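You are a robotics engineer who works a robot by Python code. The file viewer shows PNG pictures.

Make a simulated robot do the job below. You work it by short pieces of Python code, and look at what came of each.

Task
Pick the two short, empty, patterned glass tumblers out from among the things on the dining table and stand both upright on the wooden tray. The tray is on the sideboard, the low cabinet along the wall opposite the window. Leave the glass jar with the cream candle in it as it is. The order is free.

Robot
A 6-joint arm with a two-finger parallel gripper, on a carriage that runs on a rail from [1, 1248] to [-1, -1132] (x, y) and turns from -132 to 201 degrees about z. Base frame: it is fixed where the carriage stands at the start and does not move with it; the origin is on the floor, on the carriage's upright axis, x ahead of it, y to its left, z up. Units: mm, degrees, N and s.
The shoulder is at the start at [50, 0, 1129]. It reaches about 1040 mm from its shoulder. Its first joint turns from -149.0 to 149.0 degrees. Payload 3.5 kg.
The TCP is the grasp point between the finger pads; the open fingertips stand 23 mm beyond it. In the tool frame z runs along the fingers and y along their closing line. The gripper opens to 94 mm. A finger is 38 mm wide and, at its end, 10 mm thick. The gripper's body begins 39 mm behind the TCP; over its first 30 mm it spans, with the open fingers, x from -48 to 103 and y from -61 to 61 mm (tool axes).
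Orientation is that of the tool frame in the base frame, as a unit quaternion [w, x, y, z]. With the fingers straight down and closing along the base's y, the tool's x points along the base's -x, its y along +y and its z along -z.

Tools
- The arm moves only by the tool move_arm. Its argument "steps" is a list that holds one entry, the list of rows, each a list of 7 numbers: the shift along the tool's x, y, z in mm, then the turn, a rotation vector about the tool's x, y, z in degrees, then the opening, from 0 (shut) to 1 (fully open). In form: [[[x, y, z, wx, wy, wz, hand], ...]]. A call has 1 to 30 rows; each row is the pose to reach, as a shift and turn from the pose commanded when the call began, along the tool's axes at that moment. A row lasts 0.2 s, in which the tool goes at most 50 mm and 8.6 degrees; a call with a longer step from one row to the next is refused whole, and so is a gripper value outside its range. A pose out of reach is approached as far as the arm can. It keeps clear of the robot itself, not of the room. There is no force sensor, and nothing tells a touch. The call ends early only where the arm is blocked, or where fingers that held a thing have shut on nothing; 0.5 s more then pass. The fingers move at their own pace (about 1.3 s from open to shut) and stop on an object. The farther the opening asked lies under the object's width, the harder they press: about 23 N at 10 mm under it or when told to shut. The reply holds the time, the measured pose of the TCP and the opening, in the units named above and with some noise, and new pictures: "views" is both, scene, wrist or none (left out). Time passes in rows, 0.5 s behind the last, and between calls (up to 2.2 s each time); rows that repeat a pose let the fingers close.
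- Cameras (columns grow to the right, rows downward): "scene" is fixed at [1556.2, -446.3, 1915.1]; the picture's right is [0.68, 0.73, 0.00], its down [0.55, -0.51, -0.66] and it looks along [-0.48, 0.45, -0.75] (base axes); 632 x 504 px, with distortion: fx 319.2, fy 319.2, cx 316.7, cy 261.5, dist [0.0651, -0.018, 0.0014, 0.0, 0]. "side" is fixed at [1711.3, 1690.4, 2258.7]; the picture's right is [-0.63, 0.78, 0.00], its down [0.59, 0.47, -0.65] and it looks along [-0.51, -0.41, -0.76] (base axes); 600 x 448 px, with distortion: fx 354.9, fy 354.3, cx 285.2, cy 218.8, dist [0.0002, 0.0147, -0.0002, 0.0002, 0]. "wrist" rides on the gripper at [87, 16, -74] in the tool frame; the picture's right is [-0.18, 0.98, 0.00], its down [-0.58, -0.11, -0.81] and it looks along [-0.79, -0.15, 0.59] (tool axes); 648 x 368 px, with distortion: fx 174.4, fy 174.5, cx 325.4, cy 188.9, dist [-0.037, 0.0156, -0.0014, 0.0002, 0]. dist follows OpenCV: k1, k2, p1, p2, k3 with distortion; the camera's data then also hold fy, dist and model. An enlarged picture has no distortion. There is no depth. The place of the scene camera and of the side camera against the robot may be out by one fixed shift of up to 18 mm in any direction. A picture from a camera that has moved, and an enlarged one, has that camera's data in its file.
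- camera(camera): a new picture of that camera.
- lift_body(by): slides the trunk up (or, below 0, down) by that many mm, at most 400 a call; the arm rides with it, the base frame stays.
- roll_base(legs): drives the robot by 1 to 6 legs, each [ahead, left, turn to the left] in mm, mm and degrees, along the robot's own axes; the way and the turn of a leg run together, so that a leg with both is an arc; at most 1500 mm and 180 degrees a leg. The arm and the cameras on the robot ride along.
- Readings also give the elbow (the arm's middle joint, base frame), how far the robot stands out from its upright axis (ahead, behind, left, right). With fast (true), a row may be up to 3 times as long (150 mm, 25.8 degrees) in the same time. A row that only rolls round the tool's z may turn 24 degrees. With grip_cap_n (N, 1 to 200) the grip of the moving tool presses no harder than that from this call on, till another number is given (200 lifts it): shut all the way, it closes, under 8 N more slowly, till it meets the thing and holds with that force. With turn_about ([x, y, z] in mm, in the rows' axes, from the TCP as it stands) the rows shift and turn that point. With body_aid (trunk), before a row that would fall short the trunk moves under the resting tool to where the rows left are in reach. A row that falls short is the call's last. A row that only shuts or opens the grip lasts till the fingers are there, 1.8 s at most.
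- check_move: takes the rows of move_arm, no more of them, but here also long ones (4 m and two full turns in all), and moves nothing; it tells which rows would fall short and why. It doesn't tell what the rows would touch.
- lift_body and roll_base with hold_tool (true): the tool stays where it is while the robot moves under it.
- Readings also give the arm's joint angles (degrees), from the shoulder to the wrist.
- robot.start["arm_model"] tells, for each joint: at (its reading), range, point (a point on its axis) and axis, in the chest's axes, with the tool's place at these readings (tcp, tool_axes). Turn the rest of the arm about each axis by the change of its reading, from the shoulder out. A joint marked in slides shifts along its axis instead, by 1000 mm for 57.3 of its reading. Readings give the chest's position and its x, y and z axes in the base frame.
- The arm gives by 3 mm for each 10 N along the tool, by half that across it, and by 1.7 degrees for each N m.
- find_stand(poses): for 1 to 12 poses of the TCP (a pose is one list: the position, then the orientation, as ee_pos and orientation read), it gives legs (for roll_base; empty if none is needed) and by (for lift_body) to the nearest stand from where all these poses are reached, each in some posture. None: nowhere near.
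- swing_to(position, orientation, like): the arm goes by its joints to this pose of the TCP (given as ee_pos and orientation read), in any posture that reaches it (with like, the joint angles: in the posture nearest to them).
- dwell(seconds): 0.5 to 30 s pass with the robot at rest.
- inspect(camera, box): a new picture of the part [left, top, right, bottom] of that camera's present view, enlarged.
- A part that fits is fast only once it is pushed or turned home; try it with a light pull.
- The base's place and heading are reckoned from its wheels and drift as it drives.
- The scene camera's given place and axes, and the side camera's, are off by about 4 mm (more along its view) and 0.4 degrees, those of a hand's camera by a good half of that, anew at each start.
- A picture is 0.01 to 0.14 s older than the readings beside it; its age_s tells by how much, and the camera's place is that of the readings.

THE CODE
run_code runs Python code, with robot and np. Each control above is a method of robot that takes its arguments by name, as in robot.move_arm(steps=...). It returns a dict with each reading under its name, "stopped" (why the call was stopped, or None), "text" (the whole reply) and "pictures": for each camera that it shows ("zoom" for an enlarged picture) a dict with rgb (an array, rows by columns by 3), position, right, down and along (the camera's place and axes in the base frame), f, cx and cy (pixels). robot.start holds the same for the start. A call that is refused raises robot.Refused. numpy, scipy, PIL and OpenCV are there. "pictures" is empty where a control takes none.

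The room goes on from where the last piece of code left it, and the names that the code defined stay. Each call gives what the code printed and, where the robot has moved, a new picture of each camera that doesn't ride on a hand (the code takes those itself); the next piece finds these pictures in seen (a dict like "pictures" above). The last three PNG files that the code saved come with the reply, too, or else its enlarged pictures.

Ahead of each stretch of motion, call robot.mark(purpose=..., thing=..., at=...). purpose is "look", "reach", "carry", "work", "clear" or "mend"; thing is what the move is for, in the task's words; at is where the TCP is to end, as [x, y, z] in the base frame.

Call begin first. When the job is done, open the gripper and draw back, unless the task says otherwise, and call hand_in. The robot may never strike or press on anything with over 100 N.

Request:
begin()

```text
The code runs in /workdir/runs/start0.
t: 0.0
ee_pos: [545.9, -306.5, 956.9]
orientation: [0.0, 0.0, 1.0, 0.0]
width: 94.1
joint angles: [31.8, 0.0, 5.1, 5.4, 0.0, -90.0, -31.8]
elbow: [461.0, -253.6, 1129.1]
trunk travel left (down, up): [-654.0, 316.0]
robot x, y, heading: [0.3, 1.8, 0.1]
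stands out: [597.0, 218.0, 1458.0, 1342.0]
chest position: [0.2, 0.9, 1128.1]
chest axes: [[1.0, 0.0, 0.0], [0.0, 1.0, 0.0], [0.0, 0.0, 1.0]]
at 0 s; pictures: scene, side
```

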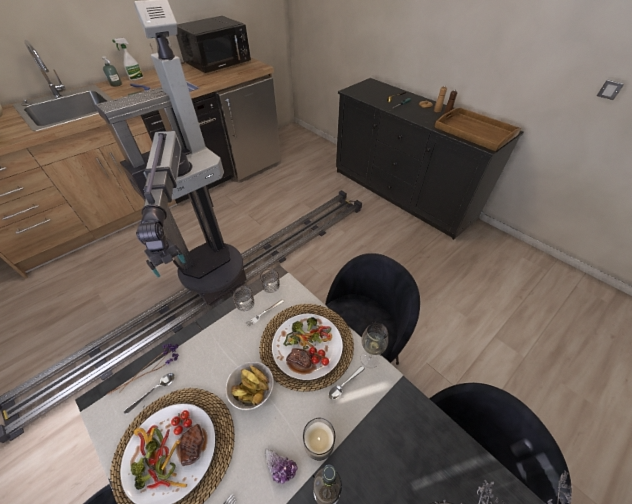

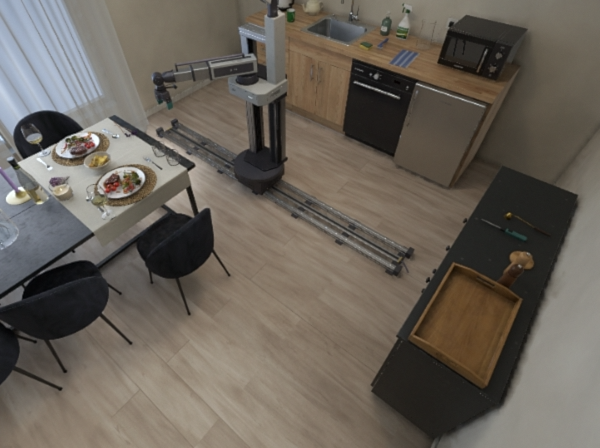

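```python
print(robot.start.keys())
print(robot.start['text'])
print(robot.start['arm_model'])
for k,v in robot.start['pictures'].items():
    print(k,{a:b for a,b in v.items() if a!='rgb'})
r1=robot.inspect(camera='scene',box=[210,245,310,325])
r2=robot.inspect(camera='side',box=[130,125,210,185])
r3=robot.inspect(camera='side',box=[390,230,570,400])
for r in (r1,r2,r3):
    print(r['text']); print({a:(b if a!='rgb' else b.shape) for a,b in r['pictures']['zoom'].items()})
```

```text
dict_keys(['stopped', 'text', 't', 'ee_pos', 'orientation', 'width', 'joint angles', 'elbow', 'trunk travel left (down, up)', 'robot x, y, heading', 'stands out', 'chest position', 'chest axes', 'pictures', 'arm_model'])
t: 0.0
ee_pos: [545.9, -306.5, 956.9]
orientation: [0.0, 0.0, 1.0, 0.0]
width: 94.1
joint angles: [31.8, 0.0, 5.1, 5.4, 0.0, -90.0, -31.8]
elbow: [461.0, -253.6, 1129.1]
trunk travel left (down, up): [-654.0, 316.0]
robot x, y, heading: [0.3, 1.8, 0.1]
stands out: [597.0, 218.0, 1458.0, 1342.0]
chest position: [0.2, 0.9, 1128.1]
chest axes: [[1.0, 0.0, 0.0], [0.0, 1.0, 0.0], [0.0, 0.0, 1.0]]
{'at': [31.82, 0.0, 5.12, 5.38, 0.0, -90.0, -31.82], 'range': [[-147.0, 147.0], [0.0, 0.0], [0.0, 14.0], [0.0, 14.0], [-164.0, 164.0], [-115.0, 115.0], [-172.0, 172.0]], 'point': [[50.0, 0.0, -110.0], [50.0, 0.0, 0.0], [363.9, -194.8, 0.0], [460.7, -254.9, 0.0], [460.7, -254.9, 0.0], [545.7, -307.6, 0.0], [545.7, -307.6, -65.0]], 'axis': [[0.0, 0.0, -1.0], [0.0, 0.0, 0.0], [0.8497, -0.5273, 0.0], [0.8497, -0.5273, 0.0], [0.8497, -0.5273, 0.0], [-0.5273, -0.8497, 0.0001], [0.0, -0.0001, -1.0]], 'slides': [False, False, True, True, False, False, False], 'tcp': [545.7, -307.6, -172.0], 'tool_axes': [[-1.0, 0.0001, 0.0], [0.0001, 1.0, -0.0001], [0.0, -0.0001, -1.0]]}
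scene {'position': array([1556.2, -446.3, 1915.1]), 'right': array([0.6832, 0.7303, 0.    ]), 'down': array([ 0.5503, -0.5148, -0.6574]), 'along': array([-0.4801,  0.4491, -0.7535]), 'f': 319.2, 'cx': 316.7, 'cy': 261.5, 'fy': 319.2, 'dist': array([ 0.0651, -0.018 ,  0.0014,  0.    ,  0.    ]), 'model': 'radial', 'age_s': 0.112}
wrist {'position': array([ 459.9, -292.5, 1030.6]), 'right': array([ 1.855e-01,  9.827e-01, -4.000e-04]), 'down': array([ 0.5817, -0.1095,  0.806 ]), 'along': array([ 0.792 , -0.1497, -0.5919]), 'f': 174.4, 'cx': 325.4, 'cy': 188.9, 'fy': 174.5, 'dist': array([-0.037 ,  0.0156, -0.0014,  0.0002,  0.    ]), 'model': 'radial', 'age_s': 0.032}
side {'position': array([1711.3, 1690.4, 2258.7]), 'right': array([-0.628 ,  0.7782,  0.    ]), 'down': array([ 0.5882,  0.4746, -0.6548]), 'along': array([-0.5096, -0.4112, -0.7558]), 'f': 354.9, 'cx': 285.2, 'cy': 218.8, 'fy': 354.3, 'dist': array([ 0.0002,  0.0147, -0.0002,  0.0002,  0.    ]), 'model': 'radial', 'age_s': 0.057}
6.32 times; it has an f, cx and cy of its own
{'position': array([1556.2, -446.3, 1915.1]), 'right': array([0.6832, 0.7303, 0.    ]), 'down': array([ 0.5503, -0.5148, -0.6574]), 'along': array([-0.4801,  0.4491, -0.7535]), 'f': 2018.2, 'cx': 672.2, 'cy': 104.0, 'age_s': 0.112, 'rgb': (504, 632, 3)}
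7.43 times; it has an f, cx and cy of its own
{'position': array([1711.3, 1690.4, 2258.7]), 'right': array([-0.628 ,  0.7782,  0.    ]), 'down': array([ 0.5882,  0.4746, -0.6548]), 'along': array([-0.5096, -0.4112, -0.7558]), 'f': 2637.3, 'cx': 1155.9, 'cy': 698.2, 'age_s': 0.057, 'rgb': (447, 600, 3)}
2.63 times; it has an f, cx and cy of its own
{'position': array([1711.3, 1690.4, 2258.7]), 'right': array([-0.628 ,  0.7782,  0.    ]), 'down': array([ 0.5882,  0.4746, -0.6548]), 'along': array([-0.5096, -0.4112, -0.7558]), 'f': 932.9, 'cx': -209.5, 'cy': -29.6, 'age_s': 0.057, 'rgb': (447, 600, 3)}
at 0 s; pictures: 002_zoom.png, 003_zoom.png, 004_zoom.png
```

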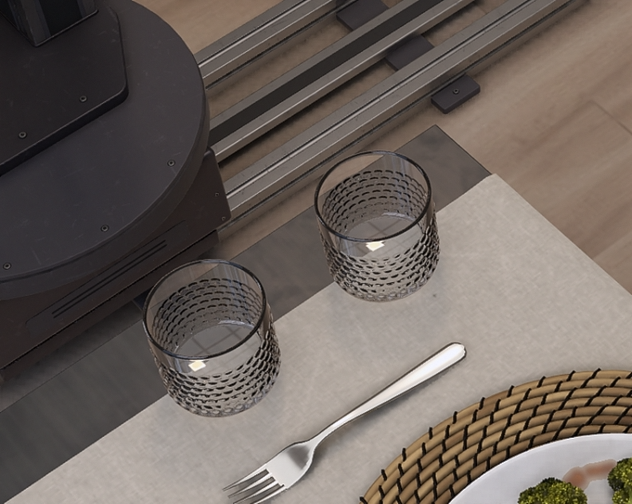

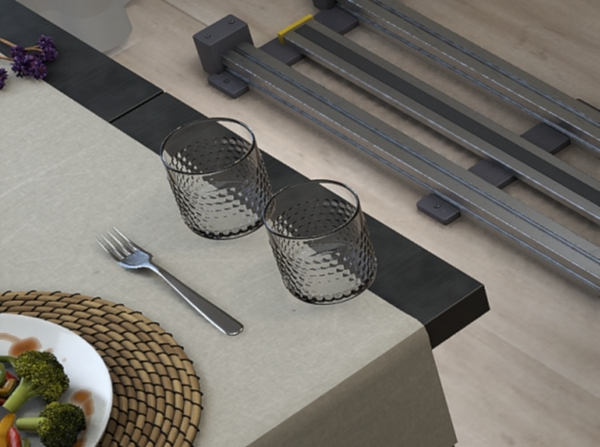

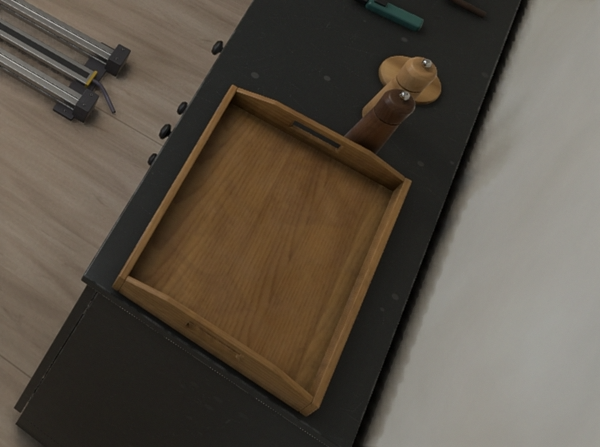

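```python
from PIL import Image
import cv2
Z={'s_gl':r1['pictures']['zoom'],'d_gl':r2['pictures']['zoom'],'d_tr':r3['pictures']['zoom']}
r4=robot.inspect(camera='scene',box=[420,75,535,165]); Z['s_tr']=r4['pictures']['zoom']
w0=robot.camera(camera='wrist')['pictures']['wrist']
def save(p,name,s=1):
    im=Image.fromarray(p['rgb'] if isinstance(p,dict) else p)
    if s!=1: im=im.resize((int(im.width*s),int(im.height*s)),Image.LANCZOS)
    im.save(name)
save(Z['s_tr'],'a.png',2); save(w0,'b.png',2)
save(robot.start['pictures']['scene'],'c.png',2)
```

```text
at 0 s; pictures: a.png, b.png, c.png
```

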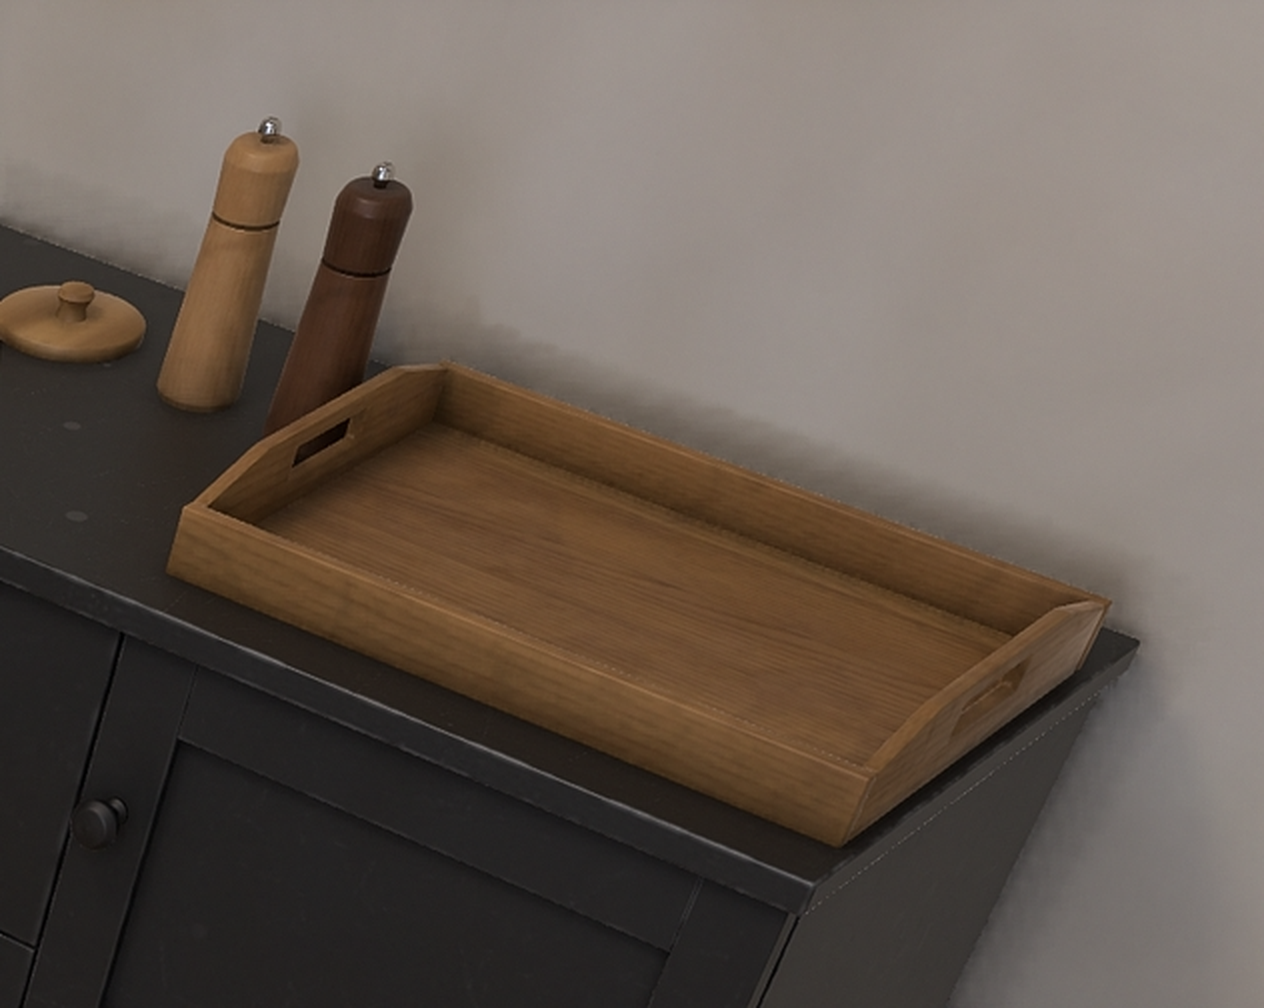

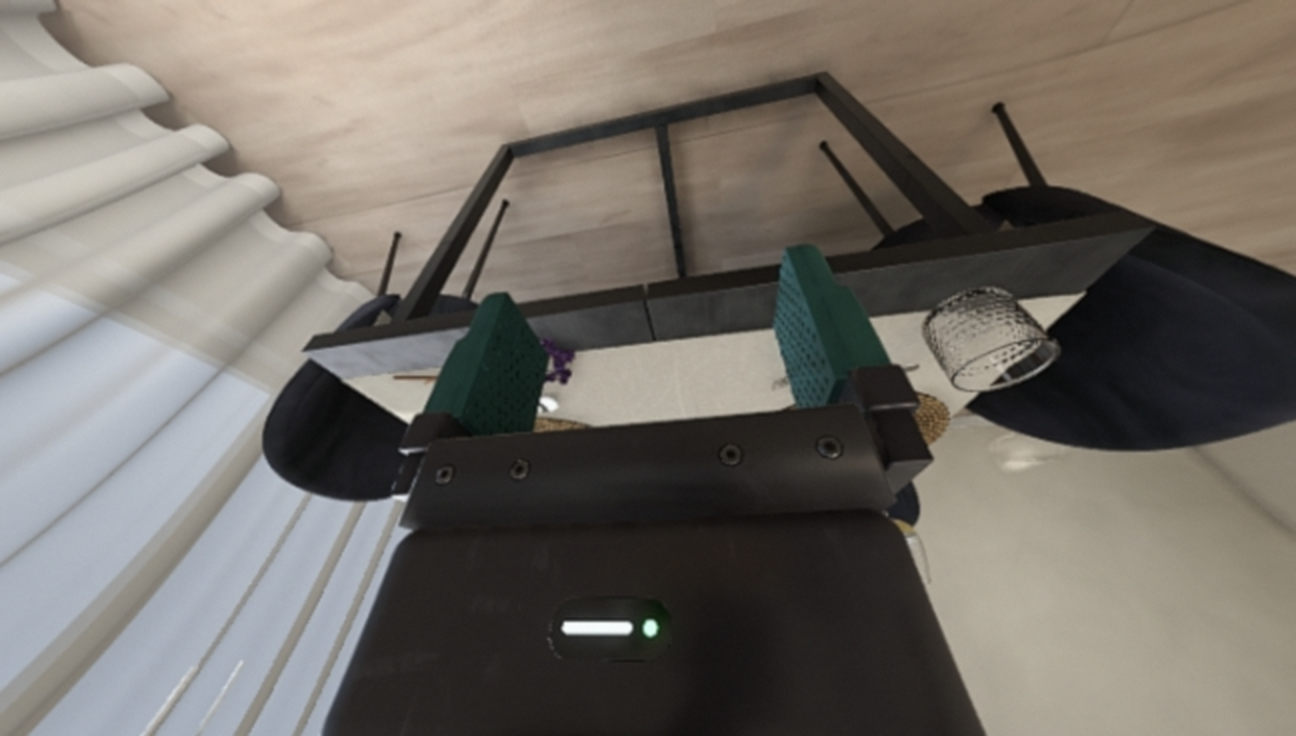

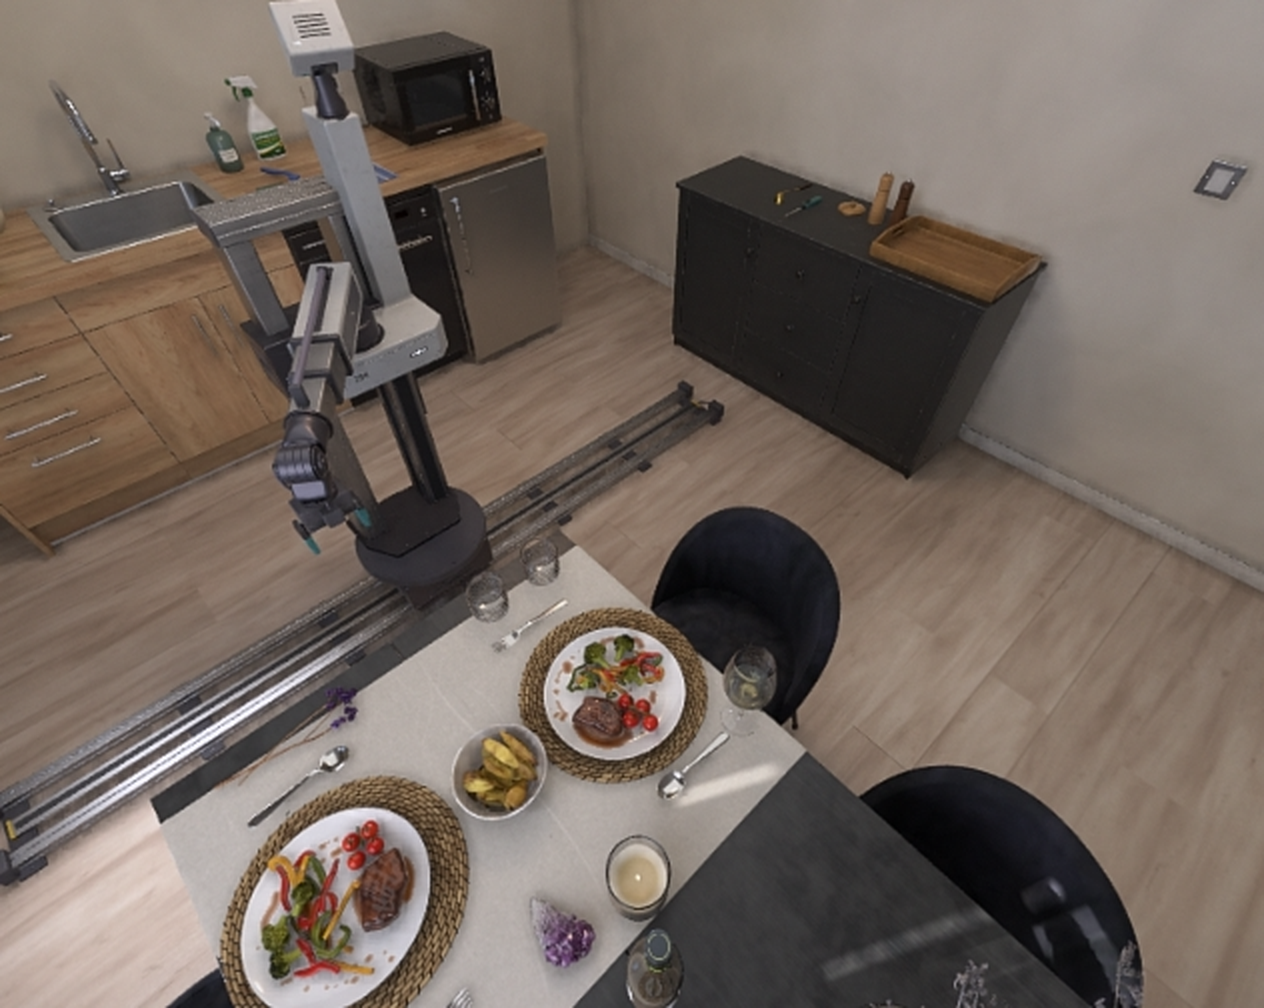

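```python
def K(p): return np.array([[p['f'],0,p['cx']],[0,p.get('fy',p['f']),p['cy']],[0,0,1.]])
def Rm(p): return np.array([p['right'],p['down'],p['along']],float)
def ray(p,u,v):
    if 'dist' in p:
        x,y=cv2.undistortPointsIter(np.array([[[u,v]]],float),K(p),np.array(p['dist'],float),None,None,(cv2.TERM_CRITERIA_COUNT|cv2.TERM_CRITERIA_EPS,100,1e-9))[0,0]
    else: x,y=(u-p['cx'])/p['f'],(v-p['cy'])/p.get('fy',p['f'])
    d=Rm(p).T@np.array([x,y,1.]); return np.array(p['position'],float),d/np.linalg.norm(d)
def proj(p,X):
    X=np.atleast_2d(np.array(X,float)); c=(X-p['position'])@Rm(p).T
    return cv2.projectPoints(c,np.zeros(3),np.zeros(3),K(p),np.array(p.get('dist',np.zeros(5)),float))[0][:,0]
def tri(*obs):
    A=np.zeros((3,3));b=np.zeros(3);rs=[ray(*o) for o in obs]
    for o,d in rs:
        M=np.eye(3)-np.outer(d,d);A+=M;b+=M@o
    X=np.linalg.solve(A,b)
    return X.round(1),[round(float(np.linalg.norm(np.cross(X-o,d))),1) for o,d in rs]
def onz(p,u,v,z):
    o,d=ray(p,u,v);return (o+d*(z-o[2])/d[2]).round(1)
s,d=Z['s_gl'],Z['d_gl']
print('rimA',tri((s,204.5,309),(d,208,146)))
print('rimB',tri((s,373,196),(d,311,210)))
print('table corner',tri((s,436,125),(d,484,284)))
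print('cloth corner',tri((s,496,174),(d,424,324)))
print('fork end',tri((s,463,348),(d,241,331)))
s,d=Z['s_tr'],Z['d_tr']
for n,a,b in [('FL',(187/2,506/2),(233,86)),('BL',(447/2,362/2),(411,180)),('BR',(1110/2,603/2),(316,410)),('FR',(868/2,778/2),(114,287)),('cab FR',(812/2,884/2),(83,278)),('mill1',(270/2,126/2),(428,63)),('mill2',(383/2,172/2),(405,96))]:
    print(n,tri((s,*a),(d,*b)))
Z['w_gl']=robot.inspect(camera='wrist',box=[440,125,580,205])['pictures']['zoom']
save(Z['w_gl'],'a.png',2);save(Z['s_gl'],'b.png',2);save(Z['d_gl'],'c.png',2)
```

```text
rimA (array([ 772.1, -142. ,  820.8]), [5.7, 5.7])
rimB (array([772.2,  -1.8, 820.5]), [5.5, 5.5])
table corner (array([693.7, 107.4, 743.5]), [6.7, 6.7])
cloth corner (array([763.4, 109.1, 745.4]), [6.9, 6.9])
fork end (array([867.9,  -7.9, 744.7]), [6.7, 6.7])
FL (array([ 476. , 1719. ,  840.2]), [7.3, 7.3])
BL (array([ 477. , 2023.5,  842.1]), [9.9, 9.9])
BR (array([ 934. , 2024.9,  836.9]), [5.0, 5.0])
FR (array([ 939.3, 1719.1,  833.8]), [2.8, 2.8])
cab FR (array([ 941.9, 1674.3,  791.6]), [4.0, 4.0])
mill1 (array([ 343.2, 1952.6,  971.9]), [8.3, 8.3])
mill2 (array([ 433.7, 1942. ,  970.8]), [7.4, 7.4])
at 0 s; pictures: a.png, b.png, c.png
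```

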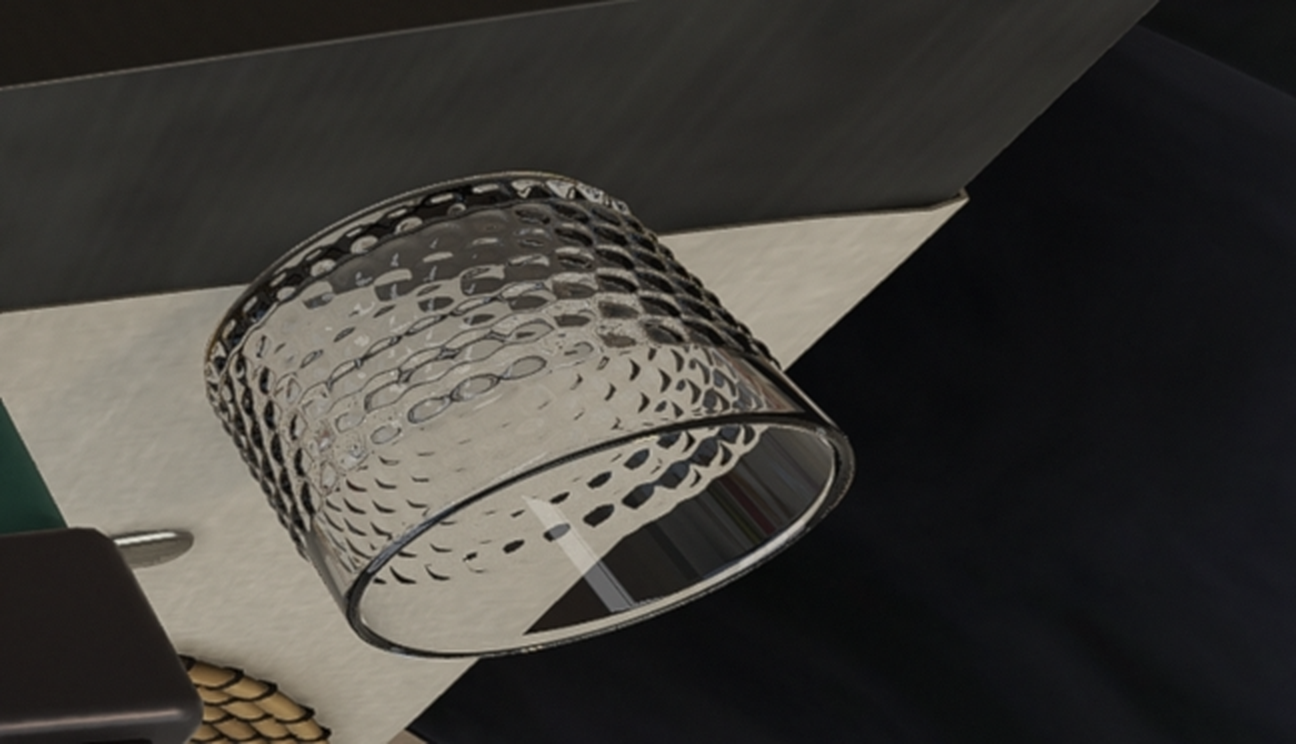

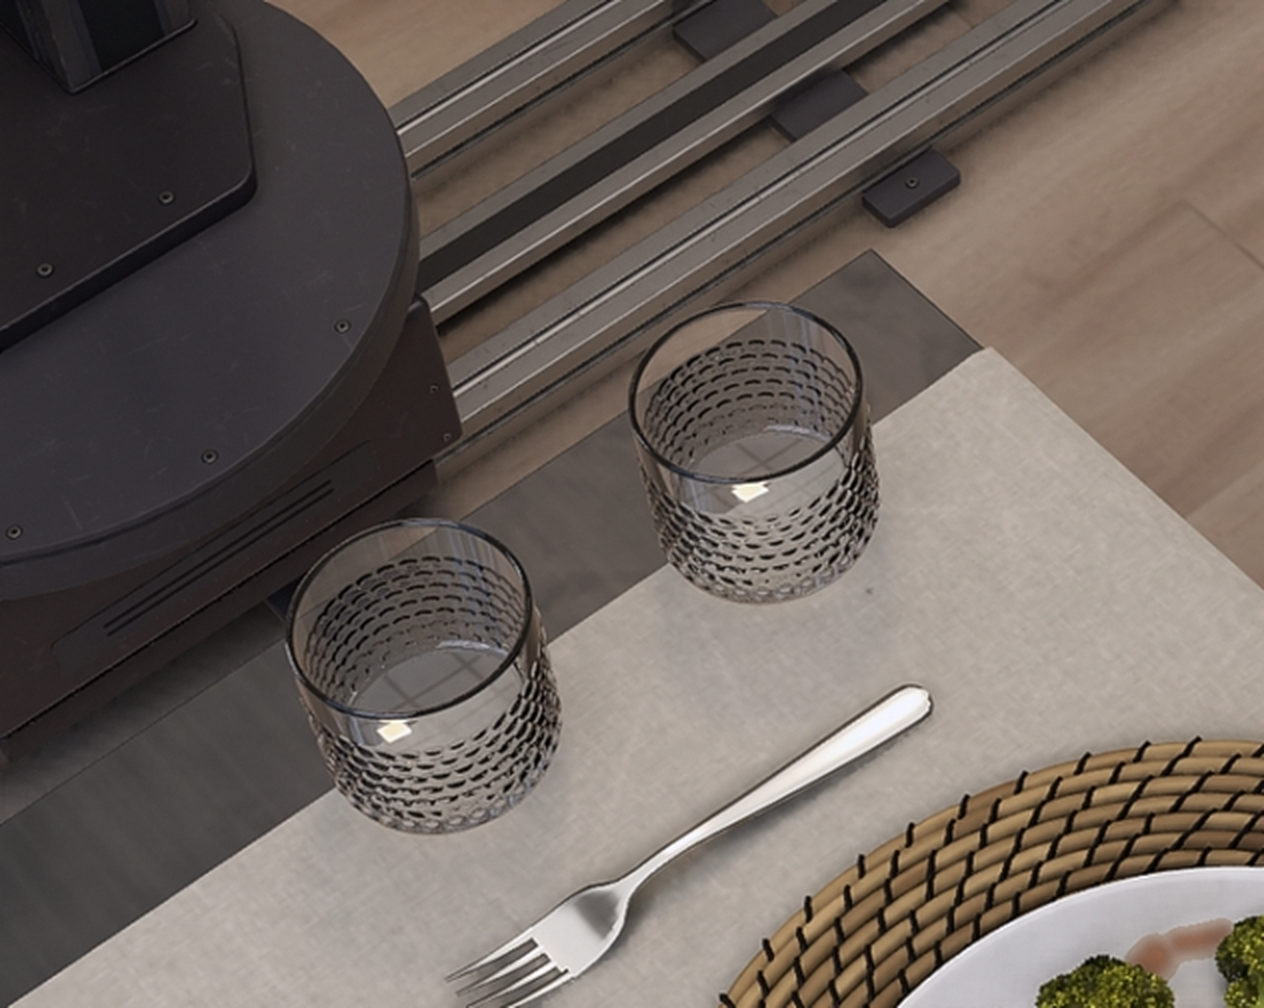

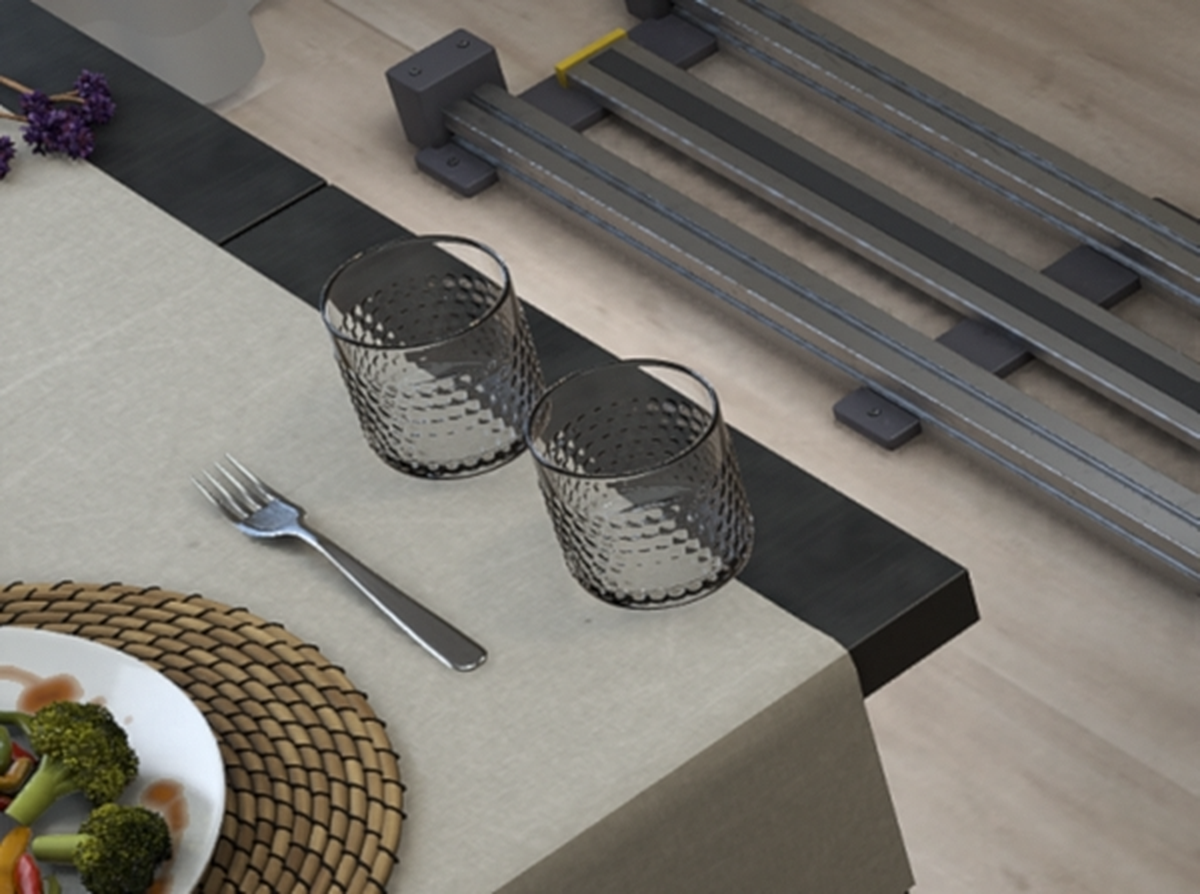

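```python
from scipy.optimize import least_squares, minimize
from scipy.spatial.transform import Rotation as Rot
from scipy.ndimage import map_coordinates, gaussian_filter
def circ(c,r,n=180):
    t=np.linspace(0,2*np.pi,n,endpoint=False)
    return np.c_[c[0]+r*np.cos(t),c[1]+r*np.sin(t),np.full(n,c[2])]
def fitcirc(p,pts,z,s=2):
    P=np.array([onz(p,(u+.5)/s-.5,(v+.5)/s-.5,z) for u,v in pts])
    f=lambda q:np.hypot(P[:,0]-q[0],P[:,1]-q[1])-q[2]
    r=least_squares(f,[P[:,0].mean(),P[:,1].mean(),40]);return r.x.round(1),r.fun.round(1)
sA=[(285,635),(300,580),(350,535),(425,517),(490,537),(533,600),(515,660),(460,706),(390,719),(320,697)]
sB=[(628,402),(648,348),(700,310),(755,300),(825,322),(864,385),(845,440),(790,477),(735,484),(665,462)]
dA=[(319,305),(345,263),(400,238),(450,235),(495,252),(511,280),(490,318),(440,344),(385,350),(335,336)]
dB=[(524,432),(548,390),(600,364),(650,358),(700,373),(721,407),(700,445),(650,473),(595,480),(545,467)]
wB=[(344,612),(380,551),(480,486),(600,438),(720,413),(810,417),(855,462),(820,525),(720,590),(600,636),(460,659),(380,648)]
for n,p,pts in [('sA',Z['s_gl'],sA),('sB',Z['s_gl'],sB),('dA',Z['d_gl'],dA),('dB',Z['d_gl'],dB),('wB',Z['w_gl'],wB)]:
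    for z in (815,820,825,830,835): print(n,z,*fitcirc(p,pts,z))
Z['s_h']=robot.inspect(camera='scene',box=[120,215,210,287])['pictures']['zoom']
Z['d_h']=robot.inspect(camera='side',box=[130,60,210,120])['pictures']['zoom']
def overlay(p,curves,name,s=2,pts=()):
    im=cv2.resize(np.ascontiguousarray(p['rgb']),None,fx=s,fy=s,interpolation=cv2.INTER_CUBIC)
    for C in curves:
        q=((proj(p,C)+.5)*s-.5)
        cv2.polylines(im,[(q*16).astype(np.int32)],True,(255,0,0),1,cv2.LINE_AA,4)
    for X in pts:
        q=((proj(p,X)[0]+.5)*s-.5); cv2.circle(im,tuple((q*16).astype(int)),48,(255,255,0),1,cv2.LINE_AA,4)
    Image.fromarray(im).save(name)
T=np.array(robot.start['ee_pos'])
tips=[np.array([[-19,sg*47,-23],[19,sg*47,-23],[19,sg*57,-23],[-19,sg*57,-23]])+T for sg in(1,-1)]
overlay(Z['s_h'],tips,'a.png',pts=[T]);overlay(Z['d_h'],tips,'b.png',pts=[T]);overlay(w0,tips,'c.png',pts=[T])
```

```text
sA 815 [ 774.2 -140.8   41. ] [-0.4  0.5  0.9  0.2 -1.4 -0.1  0.5  0.9 -0.3 -0.8]
sA 820 [ 777.7 -142.2   40.8] [-0.4  0.5  0.8  0.2 -1.3 -0.1  0.5  1.  -0.4 -0.8]
sA 825 [ 781.3 -143.6   40.6] [-0.4  0.5  0.9  0.2 -1.3 -0.1  0.5  0.9 -0.3 -0.8]
sA 830 [ 784.8 -144.9   40.5] [-0.4  0.5  0.8  0.2 -1.3 -0.1  0.5  0.9 -0.3 -0.8]
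sA 835 [ 788.4 -146.4   40.3] [-0.4  0.5  0.9  0.2 -1.3 -0.1  0.4  1.  -0.3 -0.8]
sB 815 [ 7.746e+02 -2.000e-01  4.100e+01] [ 0.1  0.3  0.8  0.2 -1.4 -0.3  0.9  0.8 -0.4 -1.1]
sB 820 [778.2  -2.2  40.8] [ 0.1  0.3  0.7  0.2 -1.3 -0.3  0.9  0.9 -0.4 -1.1]
sB 825 [781.7  -4.3  40.6] [ 0.1  0.3  0.7  0.2 -1.3 -0.3  0.9  0.9 -0.5 -1.1]
sB 830 [785.2  -6.2  40.4] [ 0.1  0.3  0.8  0.2 -1.4 -0.3  0.9  0.8 -0.4 -1.1]
sB 835 [788.8  -8.3  40.2] [ 0.1  0.3  0.7  0.2 -1.3 -0.3  0.9  0.9 -0.5 -1. ]
dA 815 [ 761.7 -154.6   41.5] [-0.4 -0.   0.6  0.1 -0.7  0.   0.3  0.3 -0.3  0.2]
dA 820 [ 765.  -148.2   41.4] [-0.4  0.   0.5  0.1 -0.7  0.   0.3  0.3 -0.3  0.2]
dA 825 [ 768.3 -141.8   41.2] [-0.4  0.   0.5  0.1 -0.7  0.1  0.3  0.3 -0.3  0.2]
dA 830 [ 771.6 -135.4   41.1] [-0.3 -0.   0.5  0.1 -0.7  0.   0.3  0.3 -0.3  0.2]
dA 835 [ 774.8 -129.    41. ] [-0.4 -0.   0.5  0.1 -0.7  0.   0.3  0.3 -0.4  0.3]
dB 815 [761.1 -13.2  41.5] [-0.1 -0.2 -0.1  0.3 -0.1  0.2 -0.3 -0.  -0.   0.4]
dB 820 [764.4  -7.4  41.4] [-0.  -0.2 -0.1  0.2 -0.1  0.2 -0.3  0.  -0.1  0.3]
dB 825 [767.7  -1.4  41.2] [-0.  -0.3 -0.1  0.3 -0.1  0.2 -0.3  0.  -0.1  0.4]
dB 830 [771.    4.4  41.1] [-0.1 -0.2 -0.1  0.3 -0.1  0.2 -0.3  0.  -0.   0.4]
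dB 835 [774.2  10.3  40.9] [-0.1 -0.3 -0.1  0.3 -0.1  0.2 -0.3  0.  -0.1  0.4]
wB 815 [799.3  10.9  44.5] [-0.7  0.5  0.9  1.   0.4 -1.  -2.  -0.1  1.4  1.7 -0.4 -1.7]
wB 820 [791.4   3.8  43.5] [-0.7  0.4  0.9  1.1  0.4 -1.  -1.9 -0.1  1.4  1.6 -0.3 -1.7]
wB 825 [783.5  -3.2  42.5] [-0.7  0.4  0.8  1.   0.3 -0.9 -1.8 -0.1  1.3  1.5 -0.3 -1.7]
wB 830 [775.7 -10.2  41.4] [-0.6  0.4  0.8  1.   0.4 -0.9 -1.8 -0.1  1.3  1.5 -0.3 -1.7]
wB 835 [767.8 -17.2  40.4] [-0.6  0.4  0.8  1.   0.3 -0.8 -1.8 -0.1  1.3  1.5 -0.3 -1.6]
at 0 s; pictures: a.png, b.png, c.png
```

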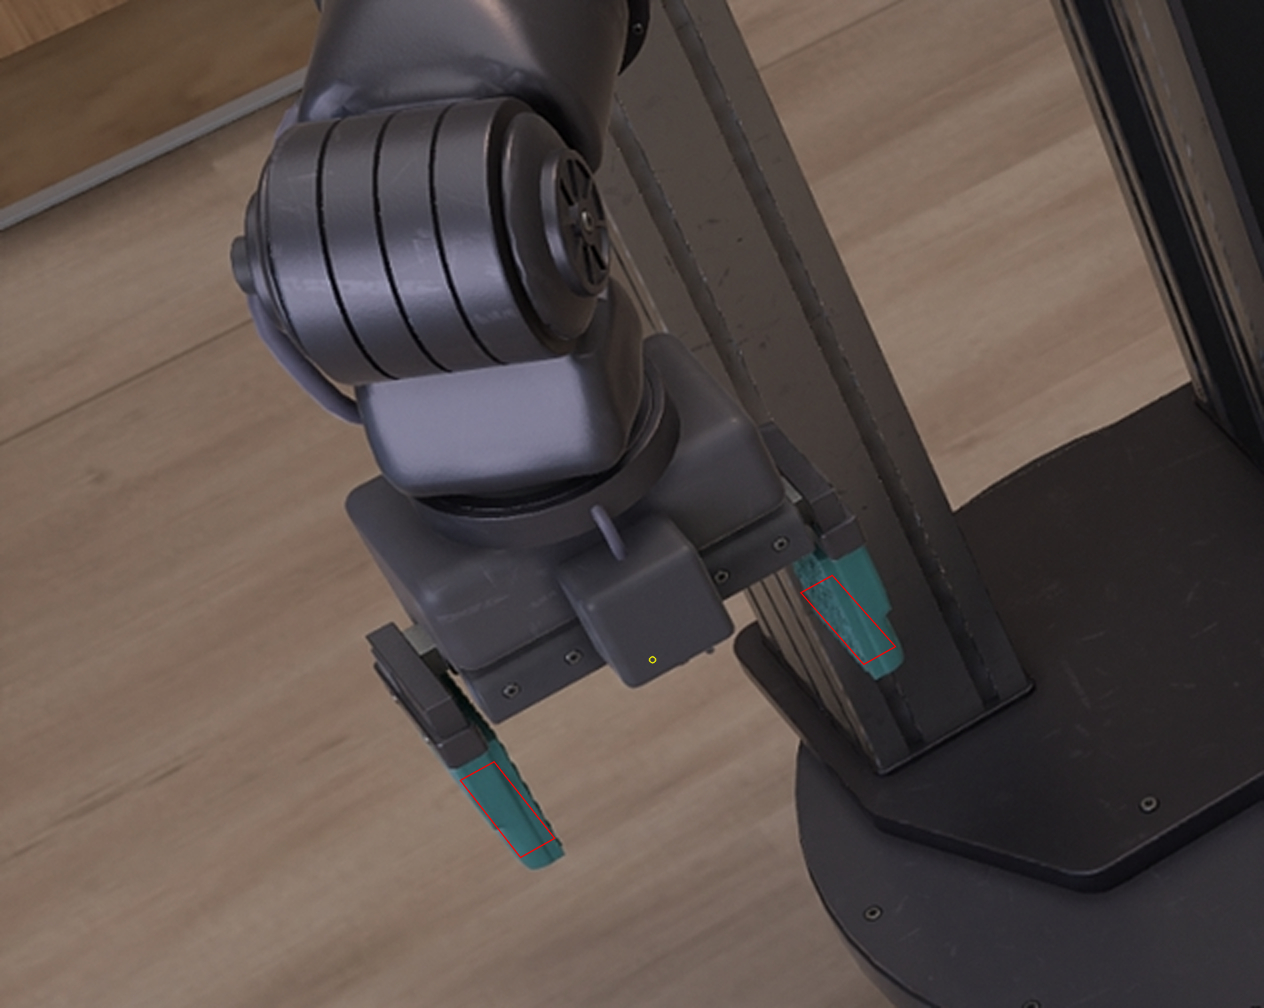

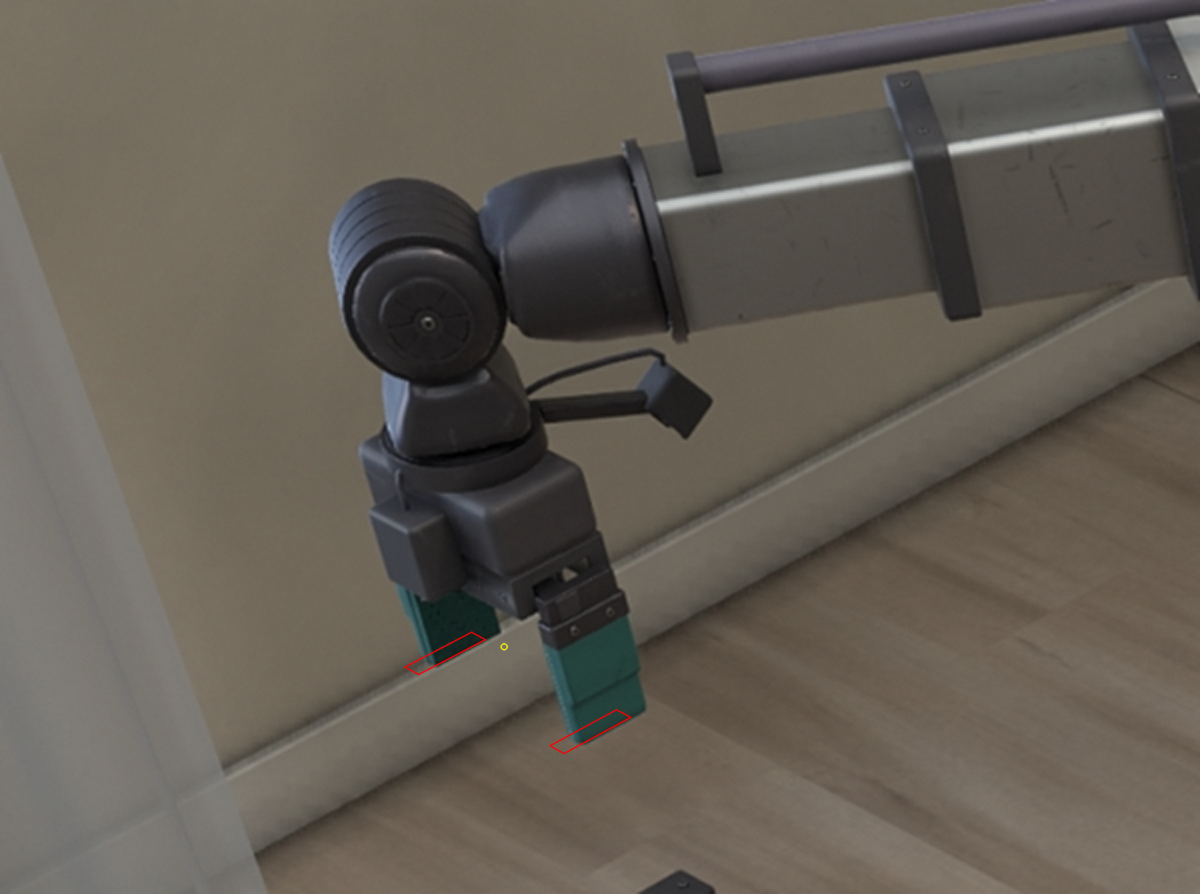

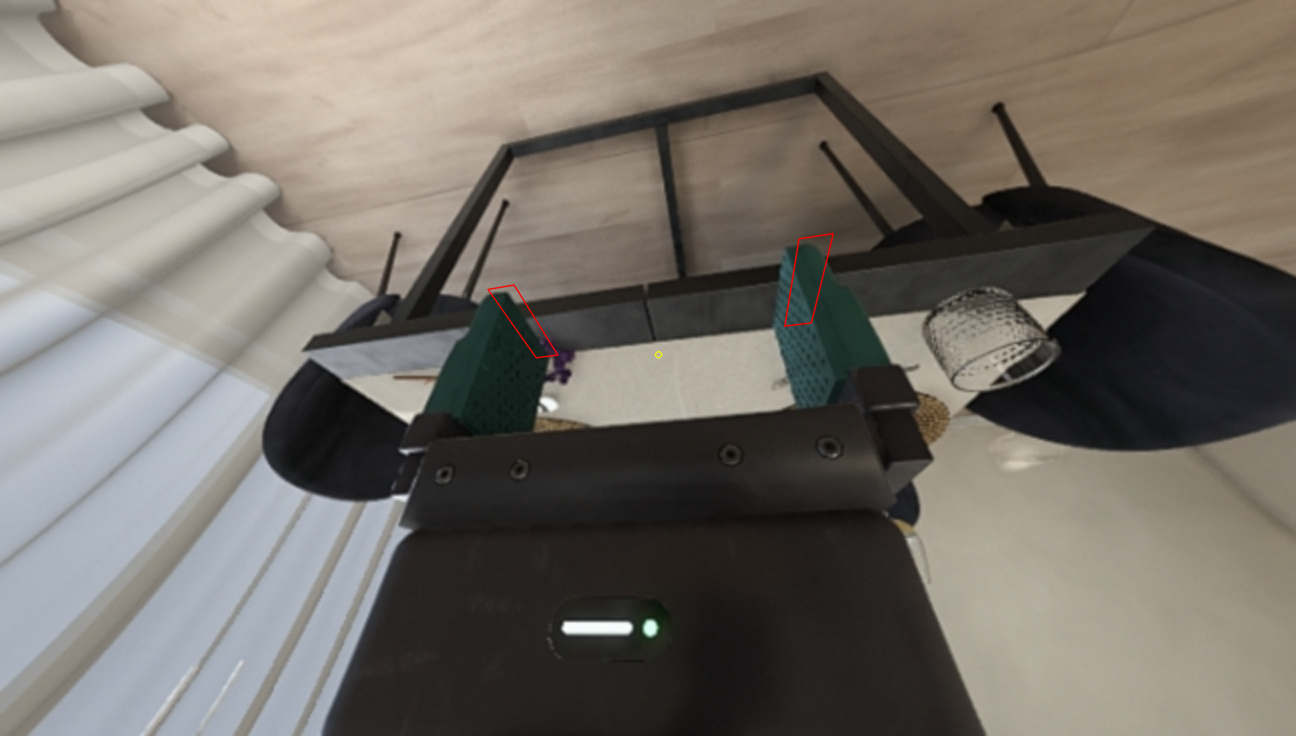

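```python
def zoom(cam,box): return robot.inspect(camera=cam,box=[int(b) for b in box])['pictures']['zoom']
SP=robot.start['pictures']
def zoomat(cam,X,half,p=None):
    p=p or SP[cam]; u,v=proj(p,X)[0]; H,W=p['rgb'].shape[:2]
    hv=half*H/W
    u=min(max(u,half),W-half); v=min(max(v,hv),H-hv)
    return zoom(cam,[round(u-half),round(v-hv),round(u+half),round(v+hv)])
def crop(p,X,n=130):
    u,v=proj(p,X)[0]; H,W=p['rgb'].shape[:2]
    l=int(min(max(u-n/2,0),W-n)); t=int(min(max(v-n/2,0),H-n))
    q=dict(p); q['rgb']=cv2.resize(np.ascontiguousarray(p['rgb'][t:t+n,l:l+n]),(300,300),interpolation=cv2.INTER_CUBIC)
    s=300/n; q['f']=p['f']*s; q['cx']=(p['cx']-l+.5)*s-.5; q['cy']=(p['cy']-t+.5)*s-.5
    return q
LM={'tcP':(694,107,745),'ccP':(763,109,745),'seam':(694,-320,745),'tcN':(694,-750,745),'fork':(868,-8,746)}
C={}
for cam in('scene','side','wrist'):
    for n,X in LM.items():
        C[cam,n]=crop(zoomat(cam,X,52),X,150)
Image.fromarray(np.vstack([np.hstack([C[cam,n]['rgb'] for n in LM]) for cam in('scene','side','wrist')])).save('a.png')
Z['w_f']=zoom('wrist',[190,105,480,270]); overlay(Z['w_f'],tips,'b.png',pts=[T])
```

```text
at 0 s; pictures: a.png, b.png
```

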